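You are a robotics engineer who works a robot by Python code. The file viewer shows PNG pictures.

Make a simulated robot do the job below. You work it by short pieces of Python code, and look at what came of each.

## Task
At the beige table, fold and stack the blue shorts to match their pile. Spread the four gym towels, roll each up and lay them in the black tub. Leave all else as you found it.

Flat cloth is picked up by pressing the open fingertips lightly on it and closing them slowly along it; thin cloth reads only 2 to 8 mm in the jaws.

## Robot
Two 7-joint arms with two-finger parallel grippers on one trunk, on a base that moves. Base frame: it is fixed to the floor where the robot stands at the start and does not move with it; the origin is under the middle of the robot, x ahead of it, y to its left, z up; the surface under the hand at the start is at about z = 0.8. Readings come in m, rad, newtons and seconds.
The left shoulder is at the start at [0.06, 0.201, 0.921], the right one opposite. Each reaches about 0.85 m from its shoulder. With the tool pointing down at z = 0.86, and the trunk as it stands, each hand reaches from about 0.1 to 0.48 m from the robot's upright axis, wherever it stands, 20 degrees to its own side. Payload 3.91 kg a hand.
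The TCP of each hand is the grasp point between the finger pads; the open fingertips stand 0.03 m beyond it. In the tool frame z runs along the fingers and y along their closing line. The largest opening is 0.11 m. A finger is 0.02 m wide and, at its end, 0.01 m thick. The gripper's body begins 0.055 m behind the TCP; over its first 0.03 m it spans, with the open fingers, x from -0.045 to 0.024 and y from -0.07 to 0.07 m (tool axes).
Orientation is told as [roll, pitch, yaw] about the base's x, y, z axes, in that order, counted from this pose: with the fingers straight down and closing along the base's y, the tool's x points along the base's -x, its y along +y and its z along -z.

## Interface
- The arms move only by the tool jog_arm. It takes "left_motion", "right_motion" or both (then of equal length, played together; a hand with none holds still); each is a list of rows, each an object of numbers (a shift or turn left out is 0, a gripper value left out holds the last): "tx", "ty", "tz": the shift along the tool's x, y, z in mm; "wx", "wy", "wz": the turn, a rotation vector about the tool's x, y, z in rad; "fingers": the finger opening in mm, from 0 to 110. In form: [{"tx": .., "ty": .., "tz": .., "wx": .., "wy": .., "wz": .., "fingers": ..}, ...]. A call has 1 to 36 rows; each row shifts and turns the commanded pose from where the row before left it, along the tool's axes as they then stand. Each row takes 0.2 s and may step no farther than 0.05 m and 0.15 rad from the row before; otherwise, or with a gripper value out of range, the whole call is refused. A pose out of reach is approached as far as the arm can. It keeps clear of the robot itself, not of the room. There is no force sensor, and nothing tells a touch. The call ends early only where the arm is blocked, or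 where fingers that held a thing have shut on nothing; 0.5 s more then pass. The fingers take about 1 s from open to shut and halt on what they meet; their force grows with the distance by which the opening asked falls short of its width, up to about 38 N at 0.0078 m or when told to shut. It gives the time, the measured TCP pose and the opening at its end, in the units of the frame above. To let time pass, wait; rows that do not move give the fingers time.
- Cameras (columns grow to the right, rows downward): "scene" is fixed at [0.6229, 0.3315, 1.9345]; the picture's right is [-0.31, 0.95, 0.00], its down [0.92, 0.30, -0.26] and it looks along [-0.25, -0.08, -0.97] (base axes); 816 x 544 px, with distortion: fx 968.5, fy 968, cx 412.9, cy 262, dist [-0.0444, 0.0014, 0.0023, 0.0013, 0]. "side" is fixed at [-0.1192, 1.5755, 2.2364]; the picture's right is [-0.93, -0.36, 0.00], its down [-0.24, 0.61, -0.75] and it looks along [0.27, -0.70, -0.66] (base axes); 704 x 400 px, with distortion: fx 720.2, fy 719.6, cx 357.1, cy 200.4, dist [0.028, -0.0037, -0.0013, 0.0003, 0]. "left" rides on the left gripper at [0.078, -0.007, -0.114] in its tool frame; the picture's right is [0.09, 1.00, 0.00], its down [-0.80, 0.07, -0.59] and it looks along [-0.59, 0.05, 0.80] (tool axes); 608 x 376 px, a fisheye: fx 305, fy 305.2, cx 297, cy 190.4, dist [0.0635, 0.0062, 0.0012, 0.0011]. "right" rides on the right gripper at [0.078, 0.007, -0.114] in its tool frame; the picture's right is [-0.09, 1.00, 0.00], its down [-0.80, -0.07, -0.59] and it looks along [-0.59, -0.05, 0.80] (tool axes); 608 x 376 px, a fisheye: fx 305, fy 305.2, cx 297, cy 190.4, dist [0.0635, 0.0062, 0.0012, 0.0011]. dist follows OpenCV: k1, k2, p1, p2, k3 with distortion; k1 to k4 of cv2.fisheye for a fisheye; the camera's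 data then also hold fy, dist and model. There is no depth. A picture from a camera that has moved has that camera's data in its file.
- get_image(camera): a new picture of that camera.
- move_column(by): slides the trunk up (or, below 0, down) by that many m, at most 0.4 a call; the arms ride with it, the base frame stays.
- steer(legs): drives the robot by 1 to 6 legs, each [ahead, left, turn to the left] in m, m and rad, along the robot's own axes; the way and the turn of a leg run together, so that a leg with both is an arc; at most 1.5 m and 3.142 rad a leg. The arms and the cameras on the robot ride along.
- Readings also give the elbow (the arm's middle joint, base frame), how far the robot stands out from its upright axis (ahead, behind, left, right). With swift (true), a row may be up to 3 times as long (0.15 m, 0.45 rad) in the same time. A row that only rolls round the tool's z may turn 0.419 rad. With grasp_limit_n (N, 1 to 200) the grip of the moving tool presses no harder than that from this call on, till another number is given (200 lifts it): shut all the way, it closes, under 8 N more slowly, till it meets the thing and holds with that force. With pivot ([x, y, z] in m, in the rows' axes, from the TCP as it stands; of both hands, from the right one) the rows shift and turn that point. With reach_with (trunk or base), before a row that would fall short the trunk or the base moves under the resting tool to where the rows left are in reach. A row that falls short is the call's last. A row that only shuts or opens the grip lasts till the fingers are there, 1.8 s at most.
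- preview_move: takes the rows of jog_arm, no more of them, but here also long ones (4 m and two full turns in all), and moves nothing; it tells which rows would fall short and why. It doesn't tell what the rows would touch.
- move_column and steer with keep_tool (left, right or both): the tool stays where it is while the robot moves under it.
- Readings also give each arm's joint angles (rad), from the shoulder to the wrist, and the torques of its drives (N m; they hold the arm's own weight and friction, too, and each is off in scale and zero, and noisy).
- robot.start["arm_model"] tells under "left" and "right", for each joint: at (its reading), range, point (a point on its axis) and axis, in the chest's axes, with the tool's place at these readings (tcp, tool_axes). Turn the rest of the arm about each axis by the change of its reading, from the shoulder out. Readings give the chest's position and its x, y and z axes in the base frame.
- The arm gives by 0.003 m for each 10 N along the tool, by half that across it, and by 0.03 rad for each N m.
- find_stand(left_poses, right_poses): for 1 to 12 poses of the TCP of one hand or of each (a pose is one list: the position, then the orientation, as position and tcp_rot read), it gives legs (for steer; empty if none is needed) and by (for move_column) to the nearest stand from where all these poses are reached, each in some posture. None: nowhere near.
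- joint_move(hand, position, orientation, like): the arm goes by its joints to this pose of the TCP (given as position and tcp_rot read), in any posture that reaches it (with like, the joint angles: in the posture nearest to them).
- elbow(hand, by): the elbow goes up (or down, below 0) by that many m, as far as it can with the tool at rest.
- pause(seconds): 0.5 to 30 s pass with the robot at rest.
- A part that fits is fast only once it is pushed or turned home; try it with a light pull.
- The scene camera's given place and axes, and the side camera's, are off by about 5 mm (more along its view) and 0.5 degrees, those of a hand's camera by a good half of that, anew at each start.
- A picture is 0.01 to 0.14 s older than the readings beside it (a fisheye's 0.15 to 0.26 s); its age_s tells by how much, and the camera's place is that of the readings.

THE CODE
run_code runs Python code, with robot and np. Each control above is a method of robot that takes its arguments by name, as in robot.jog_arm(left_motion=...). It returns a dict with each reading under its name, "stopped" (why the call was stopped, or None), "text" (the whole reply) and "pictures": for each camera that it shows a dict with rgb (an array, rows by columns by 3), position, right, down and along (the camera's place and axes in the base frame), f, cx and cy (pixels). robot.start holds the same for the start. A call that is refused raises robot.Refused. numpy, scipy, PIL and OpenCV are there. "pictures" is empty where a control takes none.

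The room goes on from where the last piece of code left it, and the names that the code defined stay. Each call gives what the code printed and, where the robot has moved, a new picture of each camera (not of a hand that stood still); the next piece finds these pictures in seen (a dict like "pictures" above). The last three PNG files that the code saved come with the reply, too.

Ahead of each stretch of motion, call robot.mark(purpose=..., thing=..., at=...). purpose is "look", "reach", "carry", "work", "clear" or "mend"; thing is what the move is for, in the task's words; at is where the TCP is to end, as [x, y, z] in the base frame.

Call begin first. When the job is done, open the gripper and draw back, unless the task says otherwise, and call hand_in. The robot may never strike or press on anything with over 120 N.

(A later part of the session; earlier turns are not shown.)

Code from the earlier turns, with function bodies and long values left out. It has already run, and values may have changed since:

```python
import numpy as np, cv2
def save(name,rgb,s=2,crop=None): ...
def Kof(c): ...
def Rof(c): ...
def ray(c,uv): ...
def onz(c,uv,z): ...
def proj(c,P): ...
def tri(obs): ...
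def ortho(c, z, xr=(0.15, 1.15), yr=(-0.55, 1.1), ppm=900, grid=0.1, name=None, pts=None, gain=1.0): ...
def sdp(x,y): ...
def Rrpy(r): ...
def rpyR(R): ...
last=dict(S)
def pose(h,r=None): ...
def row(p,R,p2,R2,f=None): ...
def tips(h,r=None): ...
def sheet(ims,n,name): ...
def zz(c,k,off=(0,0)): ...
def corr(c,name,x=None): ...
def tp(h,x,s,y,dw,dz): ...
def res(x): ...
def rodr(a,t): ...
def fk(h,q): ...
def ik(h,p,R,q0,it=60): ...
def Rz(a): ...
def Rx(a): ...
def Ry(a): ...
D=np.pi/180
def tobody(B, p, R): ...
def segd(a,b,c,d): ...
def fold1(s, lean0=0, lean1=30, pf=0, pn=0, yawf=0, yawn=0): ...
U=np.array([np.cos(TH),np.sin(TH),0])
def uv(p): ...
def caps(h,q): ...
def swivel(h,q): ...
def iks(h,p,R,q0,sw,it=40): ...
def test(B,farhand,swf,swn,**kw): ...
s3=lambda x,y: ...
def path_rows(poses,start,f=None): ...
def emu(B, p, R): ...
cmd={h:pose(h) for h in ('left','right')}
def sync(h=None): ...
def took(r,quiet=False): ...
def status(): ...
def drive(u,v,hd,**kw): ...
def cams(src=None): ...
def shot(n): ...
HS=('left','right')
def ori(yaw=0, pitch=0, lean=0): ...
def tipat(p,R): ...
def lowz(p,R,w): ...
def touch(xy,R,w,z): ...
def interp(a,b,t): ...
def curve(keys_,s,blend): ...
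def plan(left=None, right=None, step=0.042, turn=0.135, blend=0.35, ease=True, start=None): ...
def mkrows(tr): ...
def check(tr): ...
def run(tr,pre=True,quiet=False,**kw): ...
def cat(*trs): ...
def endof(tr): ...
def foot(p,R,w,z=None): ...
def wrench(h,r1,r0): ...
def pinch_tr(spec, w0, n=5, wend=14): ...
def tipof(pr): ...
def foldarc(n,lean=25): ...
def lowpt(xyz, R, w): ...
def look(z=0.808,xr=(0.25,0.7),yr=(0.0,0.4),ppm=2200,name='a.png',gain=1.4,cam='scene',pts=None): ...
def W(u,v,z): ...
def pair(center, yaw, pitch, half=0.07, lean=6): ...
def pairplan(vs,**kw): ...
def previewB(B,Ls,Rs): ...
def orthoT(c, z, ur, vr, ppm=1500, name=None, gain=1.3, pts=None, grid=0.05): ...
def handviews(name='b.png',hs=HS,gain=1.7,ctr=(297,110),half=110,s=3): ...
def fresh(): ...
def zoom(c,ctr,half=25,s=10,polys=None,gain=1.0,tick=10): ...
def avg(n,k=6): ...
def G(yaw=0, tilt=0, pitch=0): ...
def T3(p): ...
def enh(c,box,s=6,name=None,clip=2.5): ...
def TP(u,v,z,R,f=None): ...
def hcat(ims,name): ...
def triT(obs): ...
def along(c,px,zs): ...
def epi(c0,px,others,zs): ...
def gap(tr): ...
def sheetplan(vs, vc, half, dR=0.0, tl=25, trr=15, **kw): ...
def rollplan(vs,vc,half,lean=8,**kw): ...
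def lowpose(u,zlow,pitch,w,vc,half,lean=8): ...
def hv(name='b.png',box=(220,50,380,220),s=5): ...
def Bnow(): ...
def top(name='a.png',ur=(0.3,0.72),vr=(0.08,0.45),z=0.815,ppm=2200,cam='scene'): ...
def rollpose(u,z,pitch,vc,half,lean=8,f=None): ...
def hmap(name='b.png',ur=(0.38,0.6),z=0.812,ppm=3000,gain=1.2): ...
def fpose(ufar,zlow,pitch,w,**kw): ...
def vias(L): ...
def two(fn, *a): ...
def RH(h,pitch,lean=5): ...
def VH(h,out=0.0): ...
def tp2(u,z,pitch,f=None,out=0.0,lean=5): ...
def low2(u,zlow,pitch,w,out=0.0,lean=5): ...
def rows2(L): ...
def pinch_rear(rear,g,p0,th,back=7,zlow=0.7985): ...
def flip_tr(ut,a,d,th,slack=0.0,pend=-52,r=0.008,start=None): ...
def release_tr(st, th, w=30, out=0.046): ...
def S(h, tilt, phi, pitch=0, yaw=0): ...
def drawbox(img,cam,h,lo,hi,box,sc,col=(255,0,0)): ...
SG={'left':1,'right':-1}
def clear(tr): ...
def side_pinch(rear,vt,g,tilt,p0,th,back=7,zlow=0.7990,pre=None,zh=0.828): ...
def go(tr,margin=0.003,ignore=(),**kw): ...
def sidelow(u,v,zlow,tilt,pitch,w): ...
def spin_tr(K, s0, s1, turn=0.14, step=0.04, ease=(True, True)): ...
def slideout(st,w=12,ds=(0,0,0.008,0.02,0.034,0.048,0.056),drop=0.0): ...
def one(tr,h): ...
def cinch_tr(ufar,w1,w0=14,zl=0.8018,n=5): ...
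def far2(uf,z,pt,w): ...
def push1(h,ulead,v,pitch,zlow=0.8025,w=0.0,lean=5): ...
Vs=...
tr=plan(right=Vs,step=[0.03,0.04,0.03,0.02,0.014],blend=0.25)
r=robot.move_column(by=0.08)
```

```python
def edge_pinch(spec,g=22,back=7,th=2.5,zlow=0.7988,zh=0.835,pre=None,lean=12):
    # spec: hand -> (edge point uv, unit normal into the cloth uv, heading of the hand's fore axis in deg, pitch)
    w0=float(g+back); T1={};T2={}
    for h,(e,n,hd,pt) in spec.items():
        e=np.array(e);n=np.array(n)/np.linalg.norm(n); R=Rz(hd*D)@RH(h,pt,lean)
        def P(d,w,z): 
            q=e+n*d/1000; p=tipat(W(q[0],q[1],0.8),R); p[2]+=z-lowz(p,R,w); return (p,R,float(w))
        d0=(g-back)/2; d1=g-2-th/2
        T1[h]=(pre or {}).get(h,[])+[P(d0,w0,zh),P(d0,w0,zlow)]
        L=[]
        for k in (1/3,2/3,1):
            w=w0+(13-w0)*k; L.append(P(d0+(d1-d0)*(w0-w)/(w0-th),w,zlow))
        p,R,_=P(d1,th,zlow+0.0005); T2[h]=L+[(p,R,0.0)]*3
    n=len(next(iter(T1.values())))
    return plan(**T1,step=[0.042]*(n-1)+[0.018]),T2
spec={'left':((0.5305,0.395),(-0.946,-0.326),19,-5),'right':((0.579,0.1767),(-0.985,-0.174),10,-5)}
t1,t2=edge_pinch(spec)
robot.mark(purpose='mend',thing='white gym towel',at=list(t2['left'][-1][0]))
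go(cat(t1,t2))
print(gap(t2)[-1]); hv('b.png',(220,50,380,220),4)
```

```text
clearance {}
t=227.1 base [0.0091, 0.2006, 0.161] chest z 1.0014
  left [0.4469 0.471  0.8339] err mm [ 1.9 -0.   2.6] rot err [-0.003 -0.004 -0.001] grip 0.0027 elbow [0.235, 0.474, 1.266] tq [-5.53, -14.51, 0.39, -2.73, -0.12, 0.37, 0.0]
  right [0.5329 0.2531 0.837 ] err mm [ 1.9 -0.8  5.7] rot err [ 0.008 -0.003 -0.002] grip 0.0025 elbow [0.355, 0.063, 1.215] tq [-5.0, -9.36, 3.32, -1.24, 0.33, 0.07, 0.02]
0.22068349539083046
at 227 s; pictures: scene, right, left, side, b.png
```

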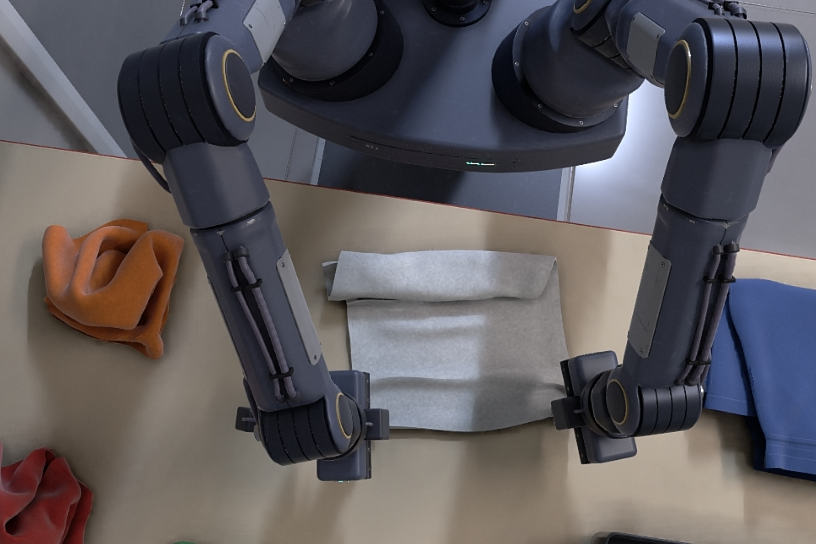

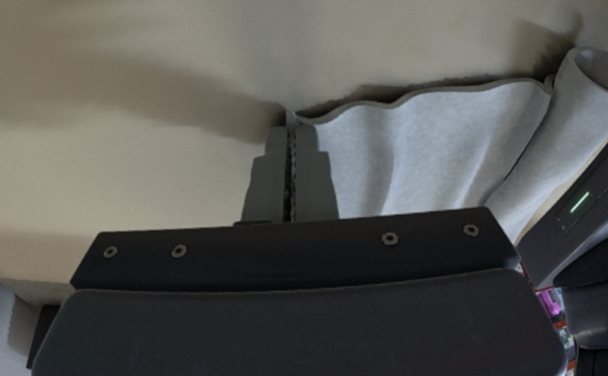

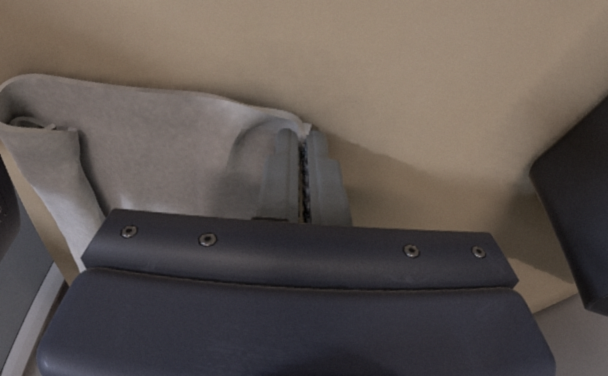

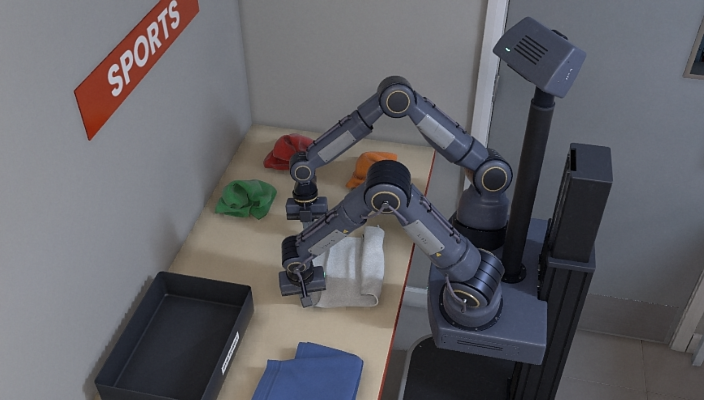

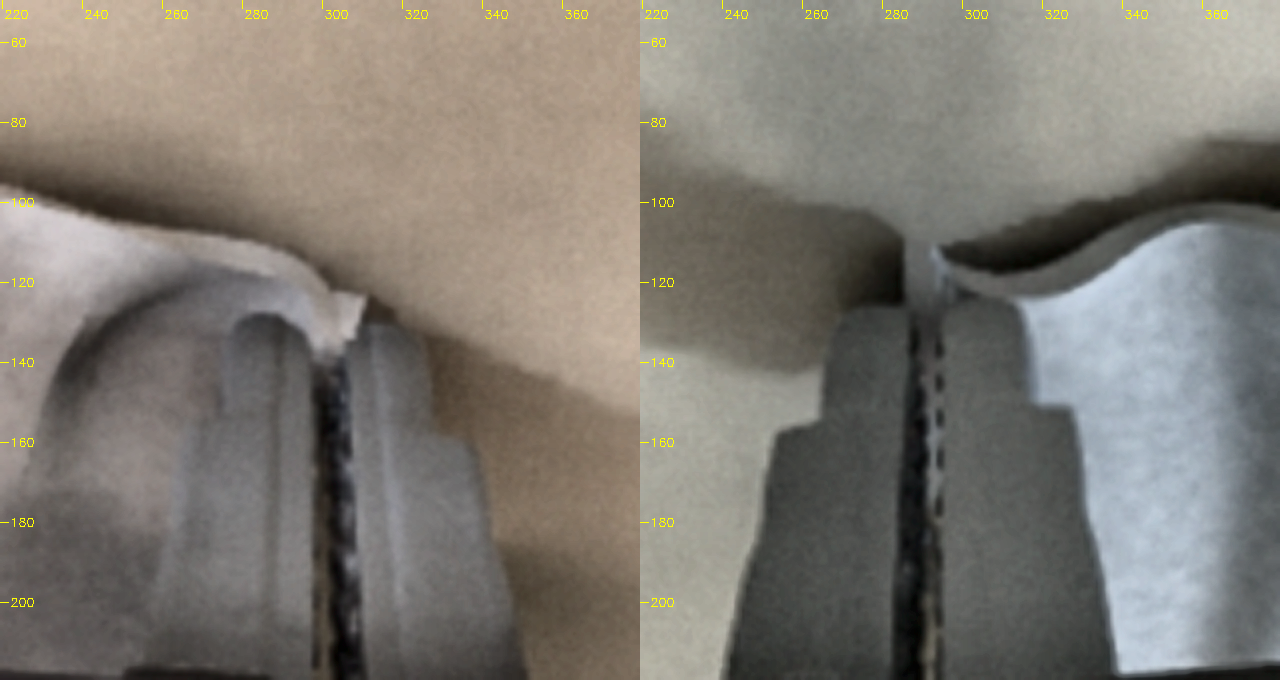

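```python
vcs=0.225; hs=0.1095
Ls=[];Rs=[]
tl=T3(tipof(cmd['left'])); tr_=T3(tipof(cmd['right'])); mid=(tl+tr_)/2; ang=np.arctan2(tr_[0]-tl[0],tl[1]-tr_[1])
def pair(u,v,z,a,pitch,hd=(0,0),lean=12,hs=hs,f=None):
    d=np.array([-np.sin(a),np.cos(a)])*hs
    return (TP(u+d[0],v+d[1],z,Rz(hd[0]*D)@RH('left',pitch,lean),f),TP(u-d[0],v-d[1],z,Rz(hd[1]*D)@RH('right',pitch,lean),f))
Vs=[pair(mid[0],mid[1],0.85,ang*0.9,-2,(16,9)),pair(0.60,0.245,0.98,0.05,15,(4,3)),pair(0.68,vcs,1.15,0,42),pair(0.722,vcs,1.222,0,52)]
tr=plan(**vias(Vs),step=[0.03,0.04,0.04,0.03])
robot.mark(purpose='mend',thing='white gym towel',at=list(tr['left'][-1][0]))
go(tr)
for h in HS: print(last[h+'_joint angles'])
```

```text
clearance {}
t=230.4 base [0.0091, 0.2006, 0.161] chest z 1.0015
  left [0.6371 0.4449 1.2411] err mm [ 0.1 -1.   1. ] rot err [-0.003  0.002 -0.006] grip 0.0027 elbow [0.165, 0.453, 1.311] tq [-7.03, -16.19, 0.7, -7.3, 0.08, -0.78, 0.02]
  right [0.6733 0.2153 1.2406] err mm [ 0.1 -1.9  0.5] rot err [0.007 0.003 0.001] grip 0.0022 elbow [0.249, 0.007, 1.304] tq [-5.19, -11.63, 2.57, -5.95, -0.17, -1.33, 0.05]
[-0.557, 0.49, -0.45, 0.995, 0.014, 0.834, -1.6]
[-0.485, 0.518, -0.15, 0.976, -0.305, 0.841, -1.342]
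at 231 s; pictures: scene, right, left, side
```

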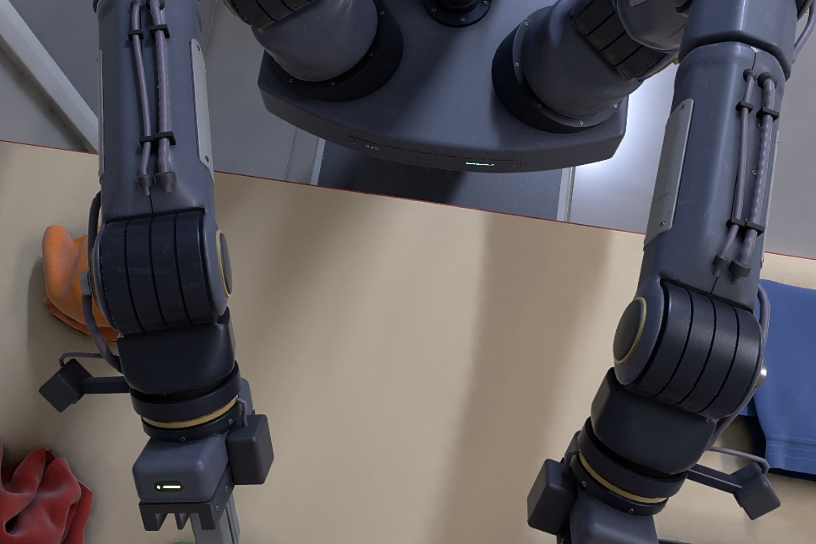

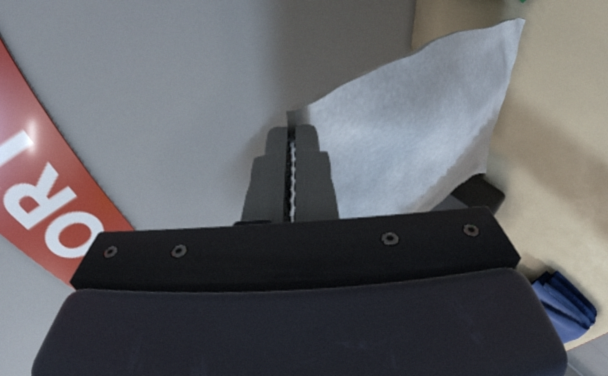

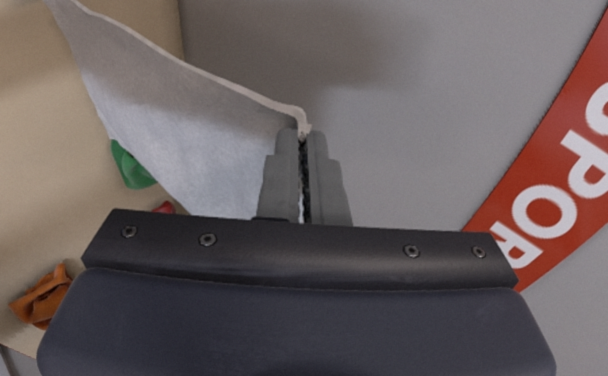

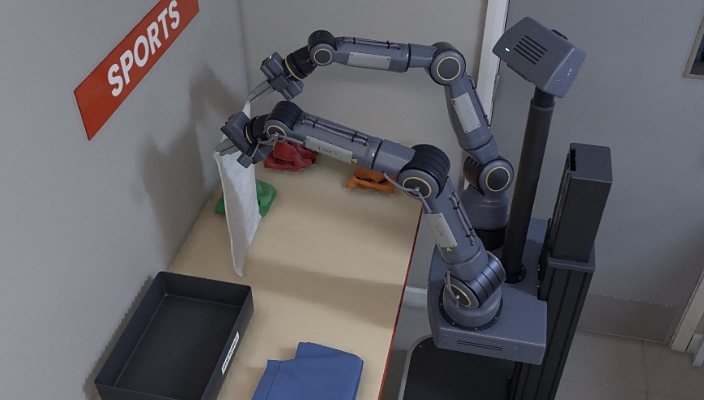

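```python
Vs=[pair(0.716,vcs,1.195,0,51),pair(0.675,vcs,1.14,0,48),pair(0.50,vcs,0.972,0,36),pair(0.372,vcs,0.848,0,26,lean=18),pair(0.322,vcs,0.814,0,22,lean=20)]
tr=plan(**vias(Vs),step=[0.02,0.03,0.04,0.04,0.025])
robot.mark(purpose='work',thing='white gym towel',at=list(tr['left'][-1][0]))
go(tr)
for h in HS: print(last[h+'_joint angles'])
top('a.png',ur=(0.27,0.72),vr=(0.03,0.45),z=0.803,ppm=1800)
```

```text
clearance {}
NOT RUN: left hand would fall short: row 17, 18 (row 17: joint 4 at its end (1 is at the shoulder); short by 0.009 m and 0.0 rad; the last pose is in reach with the trunk moved by -0.05 m; with reach_with the robot looks for a place from which the rows are in reach)
right hand would fall short: row 18 (row 18: joint 4 at its end (1 is at the shoulder); short by 0.014 m and 0.017 rad; the last pose is in reach with the trunk moved by -0.05 m; with reach_with the robot looks for a place from which the rows are in reach)
Traceback (most recent call last):
  File "code104", line 5, in <module>
    go(tr)
    ~~^^^^
  File "code82", line 11, in go
    return run(tr,**kw)
  File "code13", line 58, in run
    if 'every row is in reach' not in t: print('NOT RUN:',t); raise RuntimeError('preview')
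                                                              ^^^^^^^^^^^^^^^^^^^^^^^^^^^^^
RuntimeError: preview
at 231 s; pictures: scene, side
```

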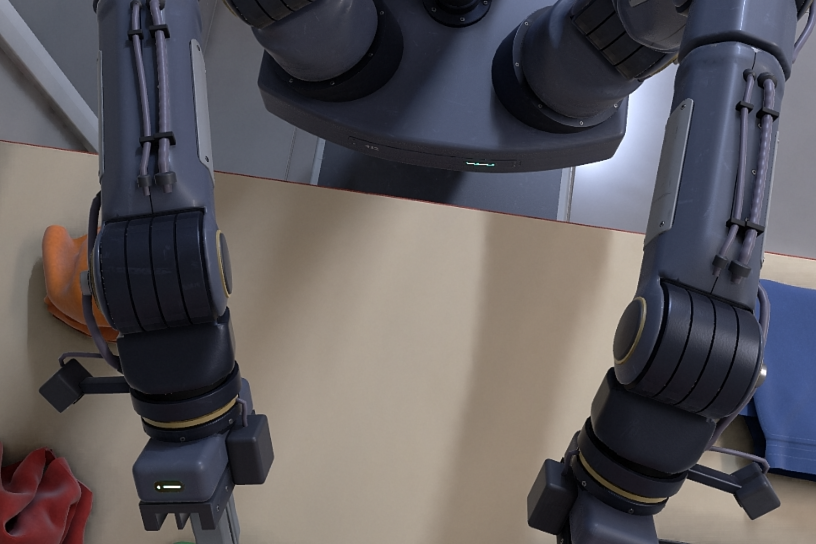

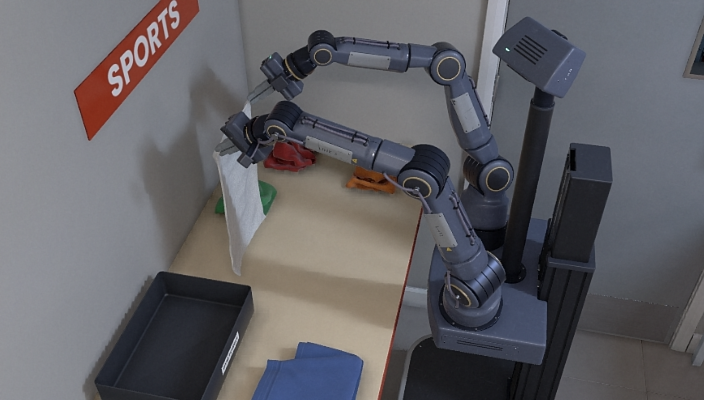

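```python
Vs=[pair(0.716,vcs,1.195,0,51),pair(0.675,vcs,1.14,0,47),pair(0.50,vcs,0.972,0,28,lean=16),pair(0.372,vcs,0.848,0,12,lean=22),pair(0.322,vcs,0.813,0,6,lean=25)]
tr=plan(**vias(Vs),step=[0.02,0.03,0.04,0.04,0.025])
robot.mark(purpose='work',thing='white gym towel',at=list(tr['left'][-1][0]))
go(tr)
for h in HS: print(last[h+'_joint angles'])
top('a.png',ur=(0.27,0.72),vr=(0.03,0.45),z=0.803,ppm=1800)
```

```text
clearance {}
t=235.5 base [0.0091, 0.2006, 0.161] chest z 1.0015
  left [0.2611 0.3922 0.8412] err mm [ 0.2 -0.6  1.2] rot err [ 0.005 -0.004  0.001] grip 0.0027 elbow [0.109, 0.521, 1.312] tq [-2.86, -6.89, 1.53, -1.86, 0.27, 0.19, -0.01]
  right [0.2991 0.1516 0.8401] err mm [-0.   0.1  0.1] rot err [ 0.004 -0.001  0.003] grip 0.0022 elbow [0.234, -0.0771, 1.298] tq [-2.96, -6.4, 2.58, -1.44, 0.03, 0.24, 0.14]
[-0.148, 0.274, -0.29, 2.51, 0.569, 0.328, -2.276]
[-0.002, 0.365, 0.147, 2.513, 0.166, 0.161, -1.641]
at 235 s; pictures: scene, right, left, side, a.png
```

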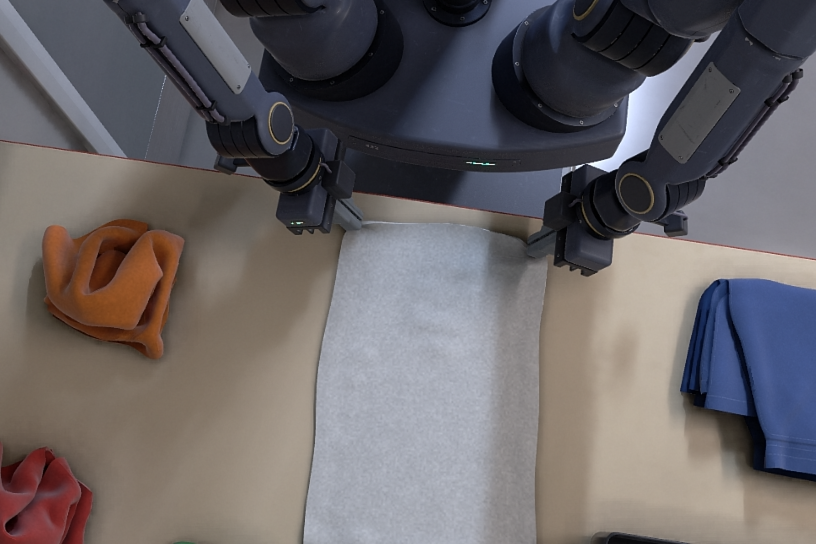

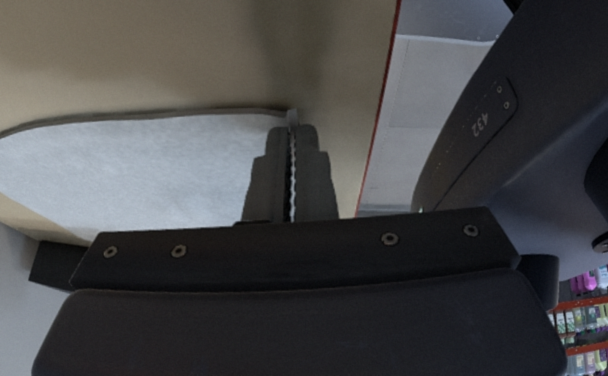

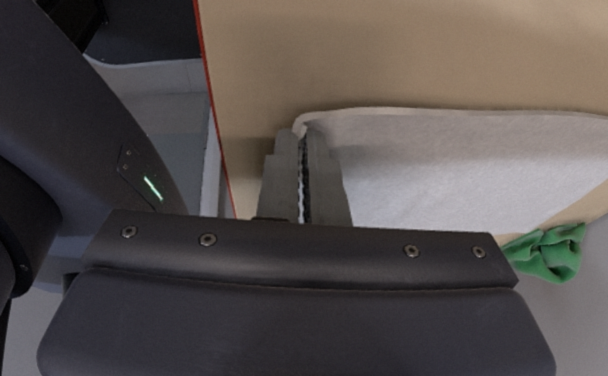

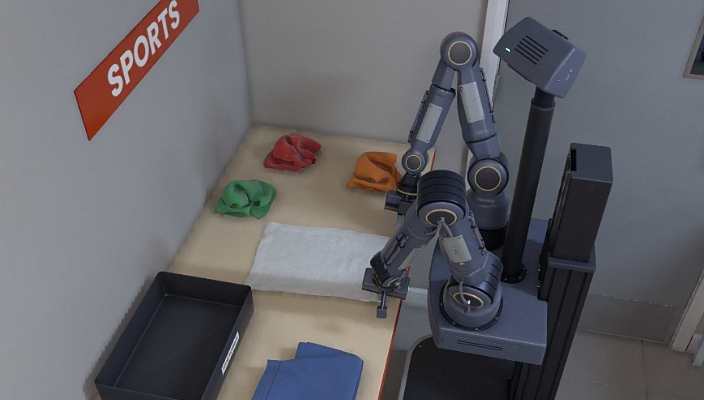

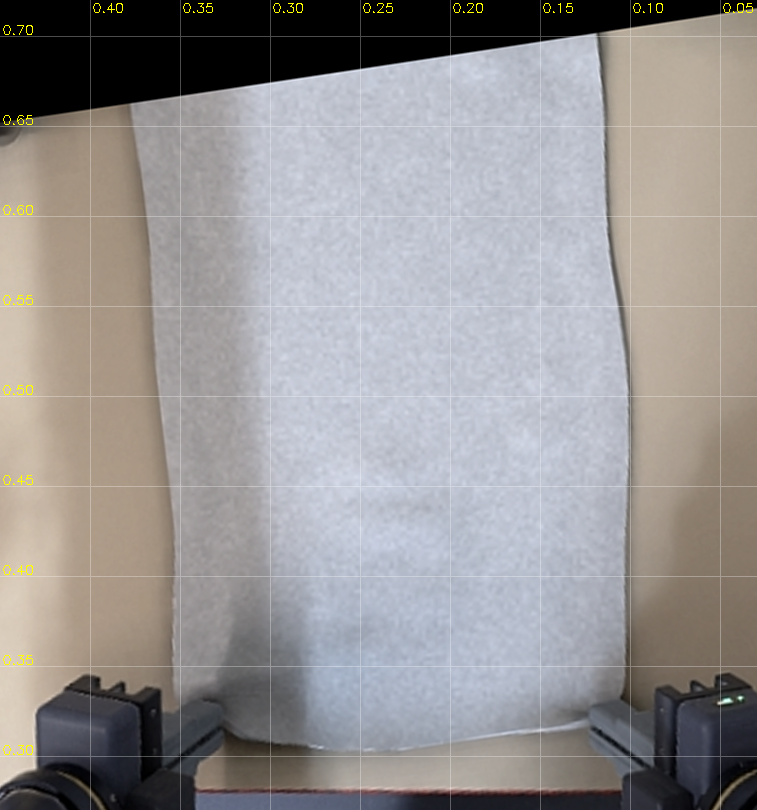

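```python
YAW=[0,0]
o=[(cmd[h][0]+U*0.0,cmd[h][1],30.0) for h in HS]
t0=rows2([o,o])
vt=np.array([0.331,0.125])
t1=plan(**vias([pair(0.318,vcs,0.832,0,6,lean=30,f=32.0),sidelow([0.318,0.320],vt,0.822,53,5,32)]),start=endof(t0))
tr=cat(t0,t1)
robot.mark(purpose='reach',thing='white gym towel',at=list(tr['left'][-1][0]))
go(tr)
for h in HS: print(last[h+'_joint angles'])
top('a.png',ur=(0.27,0.42),vr=(0.05,0.41),z=0.803,ppm=3200); hv('b.png',(180,20,440,240),3)
```

```text
clearance {('left', 'pile'): (0.024, 6), ('left', 'pile2'): (0.021, 6), ('right', 'orange'): (0.019, 6)}
t=237.8 base [0.0091, 0.2006, 0.161] chest z 1.0014
  left [0.2576 0.3998 0.8507] err mm [ 0.6 -0.3  0.8] rot err [ 0.002 -0.006 -0.002] grip 0.0326 elbow [0.143, 0.574, 1.276] tq [-3.41, -11.46, 1.78, -0.44, 0.3, 0.65, 0.02]
  right [0.2985 0.1494 0.8498] err mm [-0.2 -0.2 -0.1] rot err [ 0.003 -0.001  0.002] grip 0.0302 elbow [0.25, -0.21, 1.207] tq [-3.12, -9.24, 4.66, -0.2, 0.33, 0.76, 0.13]
[0.312, 0.424, -0.25, 2.389, 0.878, 0.85, -2.951]
[0.937, 0.614, 0.719, 2.463, 0.534, 0.361, -2.438]
at 238 s; pictures: scene, right, left, side, a.png, b.png
```

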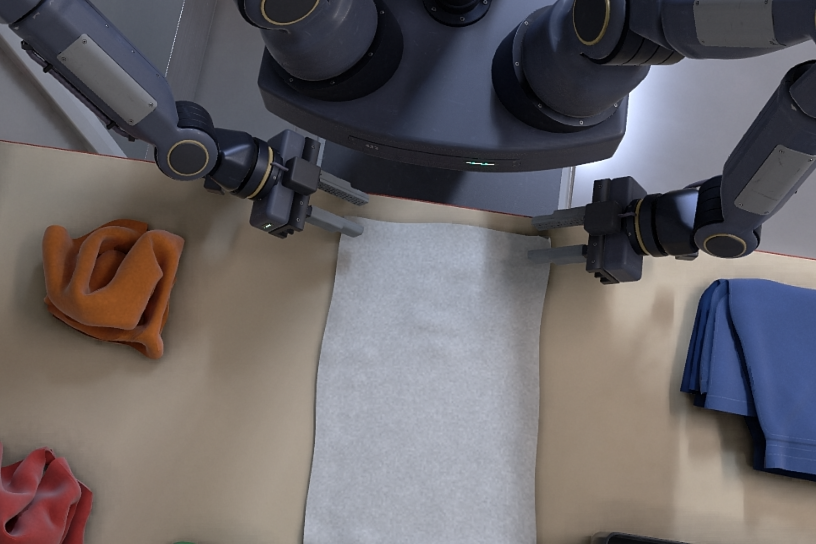

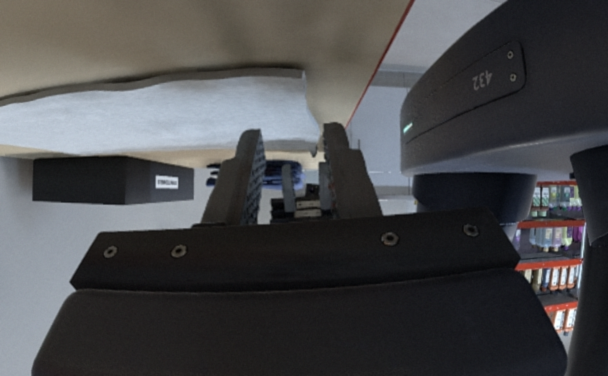

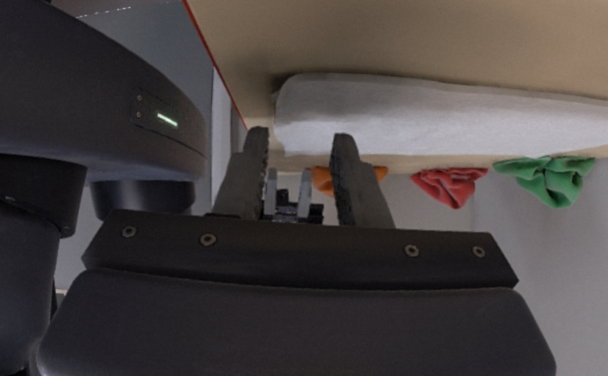

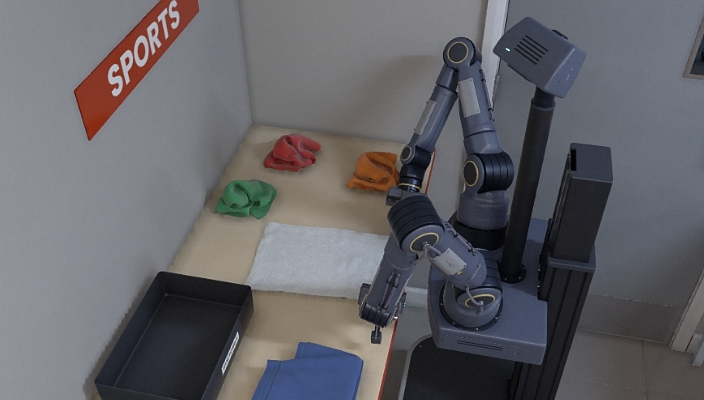

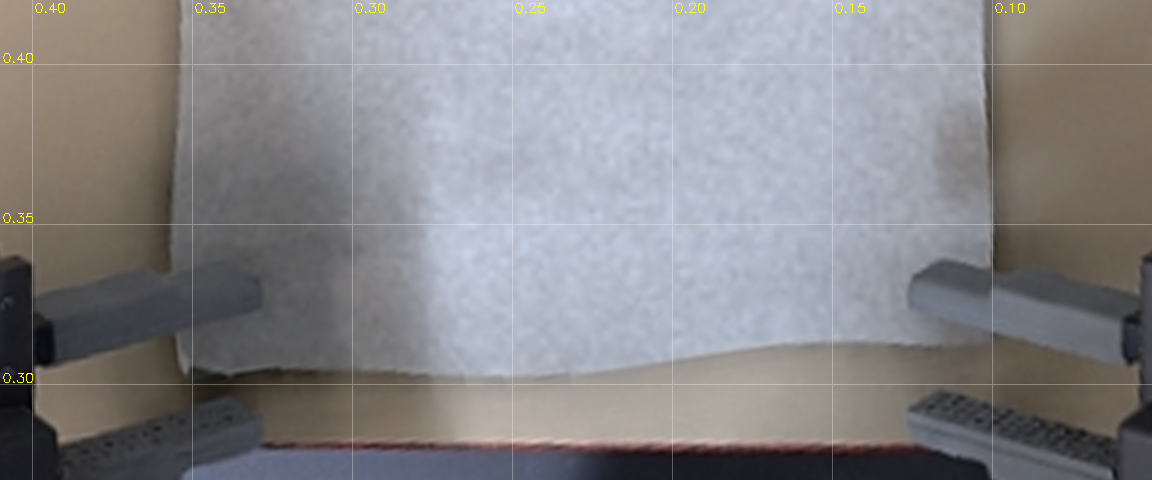

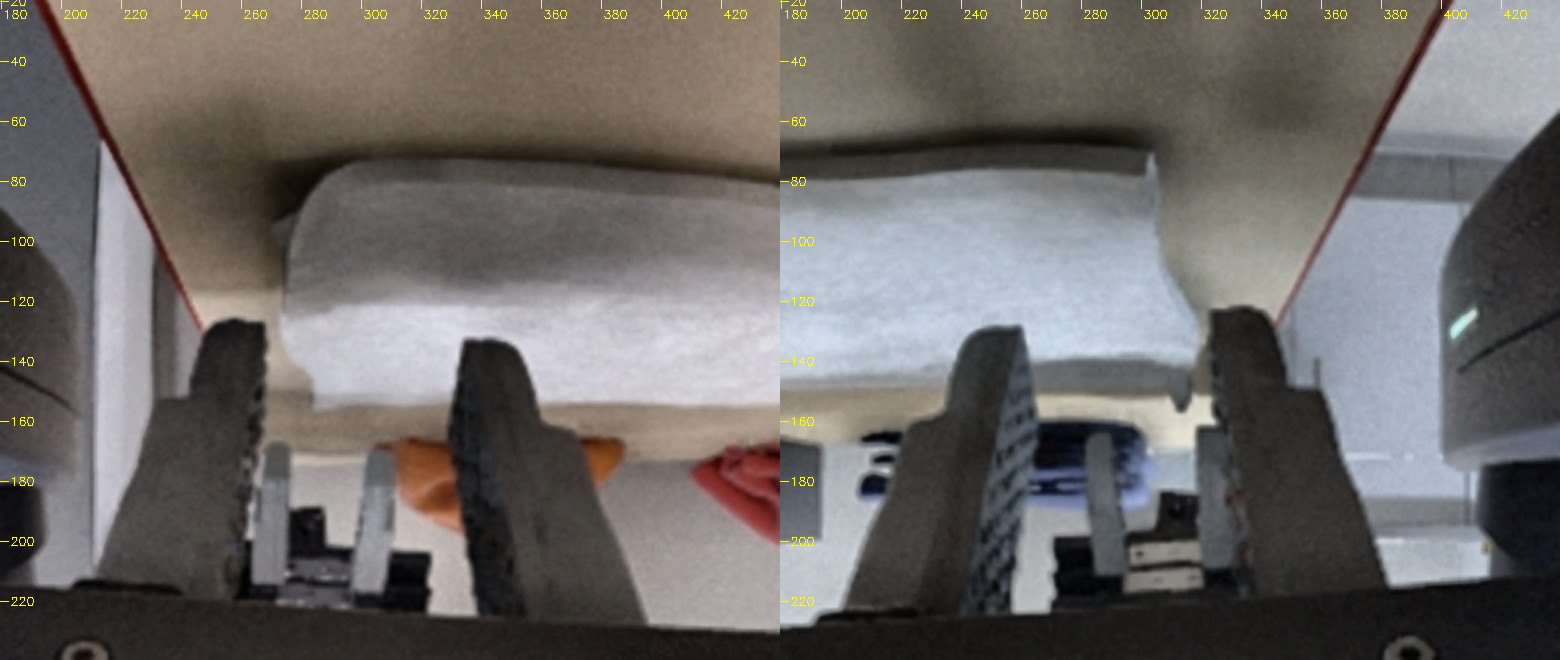

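```python
vt=np.array([0.333,0.123])
t1,t2,ut=side_pinch([0.304,0.312],vt,25,53,4,2.5,zlow=0.7988,zh=0.812)
tr=cat(t1,t2)
robot.mark(purpose='reach',thing='white gym towel',at=list(tr['left'][-1][0]))
go(tr)
for h in HS: print(last[h+'_joint angles'])
top('a.png',ur=(0.27,0.42),vr=(0.05,0.41),z=0.808,ppm=3200); hv('b.png',(220,50,380,220),4)
```

```text
clearance {('left', 'pile'): (0.017, 6), ('left', 'table'): (0.017, 0), ('left', 'pile2'): (0.019, 0), ('right', 'orange'): (0.006, 4), ('right', 'table'): (0.017, 0)}
t=239.3 base [0.009, 0.2006, 0.161] chest z 1.0011
  left [0.2654 0.4028 0.8291] err mm [ 1.3 -0.4  1.7] rot err [-0.006  0.    -0.005] grip 0.0027 elbow [0.16, 0.595, 1.254] tq [-2.93, -13.07, 0.76, -0.79, 0.11, -0.05, 0.02]
  right [0.3111 0.1499 0.8283] err mm [-1.3  0.2  0.9] rot err [ 0.009 -0.     0.002] grip 0.0052 elbow [0.273, -0.214, 1.184] tq [-2.78, -9.26, 4.06, -0.7, 0.14, 0.13, 0.08]
[0.421, 0.518, -0.143, 2.339, 0.864, 0.806, -2.946]
[0.895, 0.707, 0.649, 2.402, 0.494, 0.344, -2.436]
at 239 s; pictures: scene, right, left, side, a.png, b.png
```

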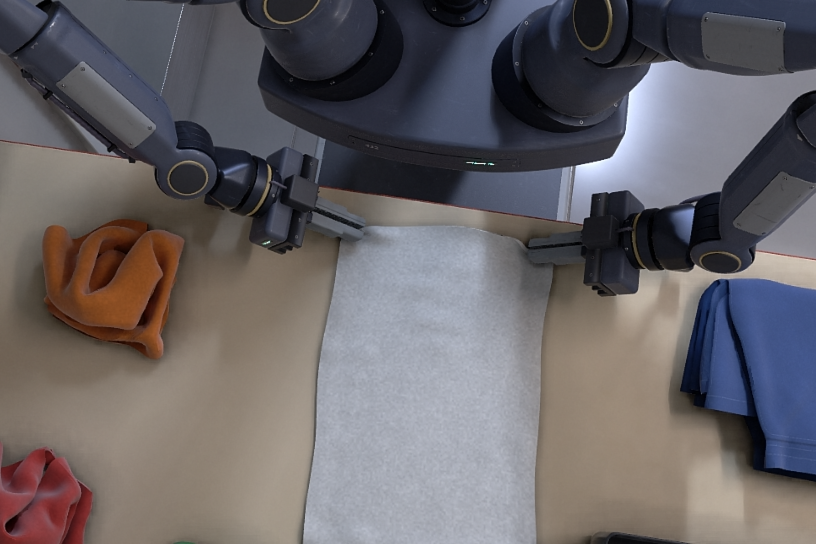

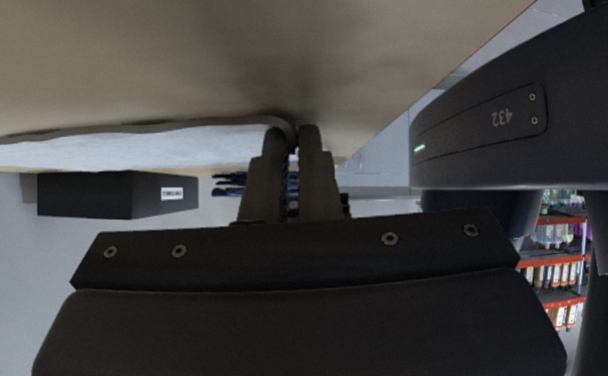

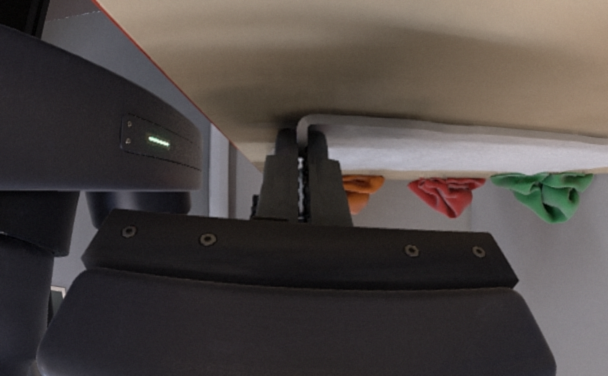

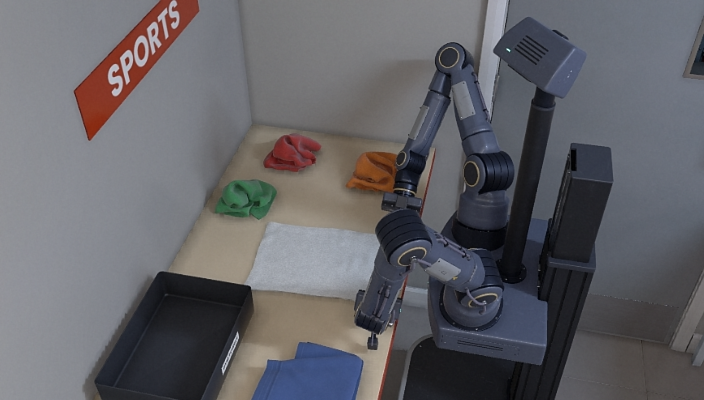

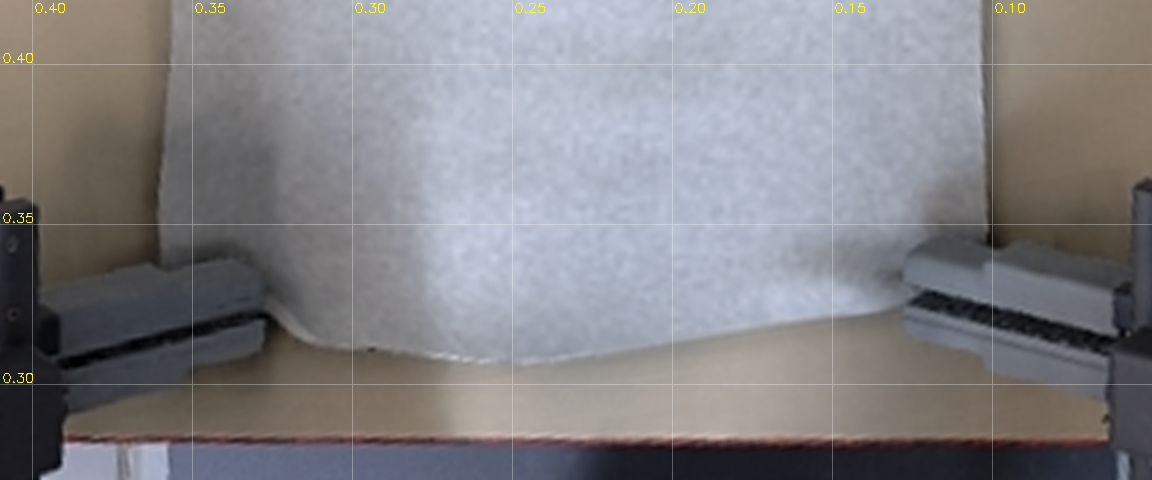

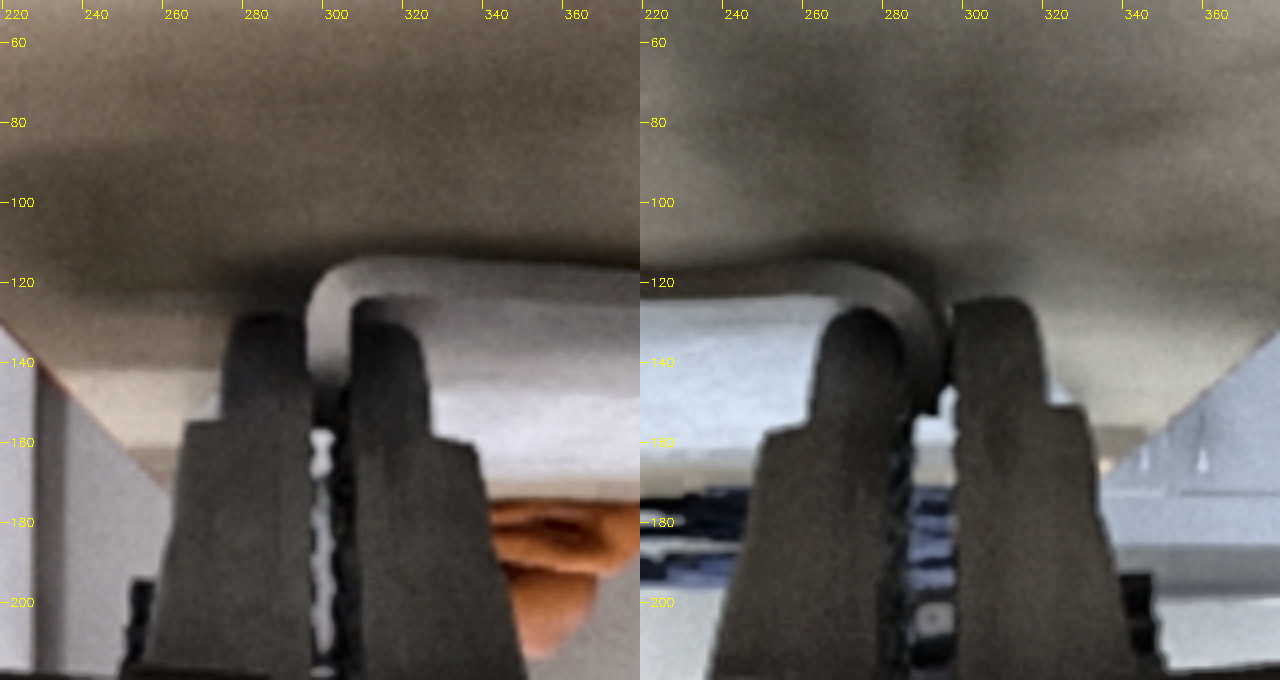

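```python
K={}
for i,h in enumerate(HS):
    u0,v0,z0=T3(tipof(cmd[h])); sg=SG[h]; dv=0.004
    K[h]=[(0,0,53,4,0,u0,v0,z0),
          (1,22,56,2,-6,u0+0.018,v0+sg*0.004,0.855),
          (2,90,80,0,-17,u0+0.10,v0+sg*0.004+dv*0.5,0.95),
          (3,180,100,0,0,u0+0.17,v0+sg*0.003+dv,1.0),
          (4,250,84,0,14,u0+0.125,v0+sg*0.003+dv,0.93),
          (5,320,52,0,8,u0+0.015,v0+sg*0.003,0.822)]
K1=K
full=spin_tr(K,0,5); print(len(full['left']),clear(full),check(full)[:500])
tr=spin_tr(K,0,3)
robot.mark(purpose='work',thing='white gym towel',at=list(tr['left'][-1][0]))
go(tr)
for h in HS: print(last[h+'_joint angles'])
hv('b.png',(220,40,400,220),4); top('a.png',ur=(0.38,0.62),vr=(0.05,0.41),z=1.0,ppm=3000)
```

```text
43 {('left', 'pile'): (-0.002, 41), ('left', 'table'): (0.027, 42), ('left', 'pile2'): (0.014, 2), ('right', 'orange'): (0.0, 1), ('right', 'table'): (0.027, 42)} every row is in reach
clearance {('left', 'pile'): (0.015, 0), ('left', 'table'): (0.029, 0), ('left', 'pile2'): (0.014, 2), ('right', 'orange'): (0.0, 1), ('right', 'table'): (0.029, 0)}
NOT RUN
Traceback (most recent call last):
  File "code108", line 15, in <module>
    go(tr)
    ~~^^^^
  File "code82", line 10, in go
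    if bad: print('NOT RUN'); raise RuntimeError('clearance')
                              ^^^^^^^^^^^^^^^^^^^^^^^^^^^^^^^
RuntimeError: clearance
at 239 s; pictures: scene, side
```

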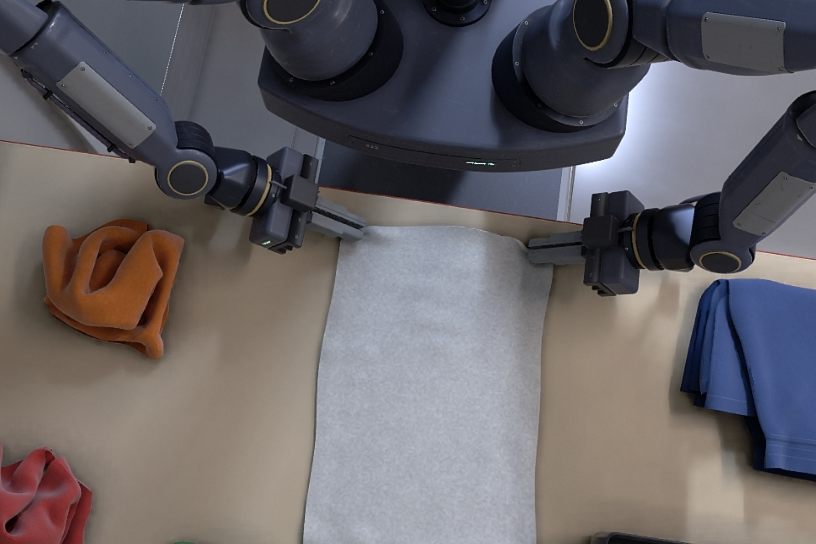

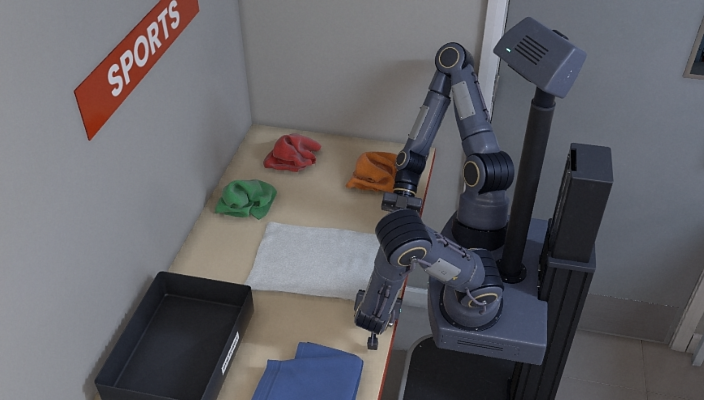

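```python
K={}
for i,h in enumerate(HS):
    u0,v0,z0=T3(tipof(cmd[h])); sg=SG[h]; dv=0.004
    K[h]=[(0,0,53,4,0,u0,v0,z0),
          (1,20,54,3,0,u0+0.006,v0+sg*0.004,0.86),
          (2,90,78,0,-17,u0+0.09,v0+sg*0.004+dv*0.5,0.95),
          (3,180,100,0,0,u0+0.17,v0+sg*0.003+dv,1.0)]
K1=K
tr=spin_tr(K,0,3)
robot.mark(purpose='work',thing='white gym towel',at=list(tr['left'][-1][0]))
go(tr)
for h in HS: print(last[h+'_joint angles'])
hv('b.png',(220,40,400,220),4); top('a.png',ur=(0.38,0.62),vr=(0.05,0.41),z=1.0,ppm=3000)
```

```text
clearance {('left', 'pile'): (0.022, 0), ('left', 'pile2'): (0.015, 1), ('right', 'orange'): (0.009, 0)}
t=244.8 base [0.0091, 0.2006, 0.161] chest z 1.0004
  left [0.4315 0.4421 0.9953] err mm [ 0.2 -0.4  0.5] rot err [-0.005 -0.001  0.003] grip 0.0027 elbow [0.223, 0.591, 1.214] tq [-7.18, -20.46, 2.42, -3.39, 0.8, 0.74, 0.08]
  right [0.4818 0.1715 0.9948] err mm [-0.4 -0.5  0. ] rot err [ 0.008 -0.003 -0.005] grip 0.0024 elbow [0.335, -0.13, 1.196] tq [-5.03, -13.43, 6.15, -2.08, 0.99, 1.12, 0.1]
[0.309, 0.73, -0.154, 1.688, 1.201, 1.785, 0.63]
[0.433, 0.764, 0.222, 1.752, 1.162, 1.478, 0.648]
at 245 s; pictures: scene, right, left, side, b.png, a.png
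```

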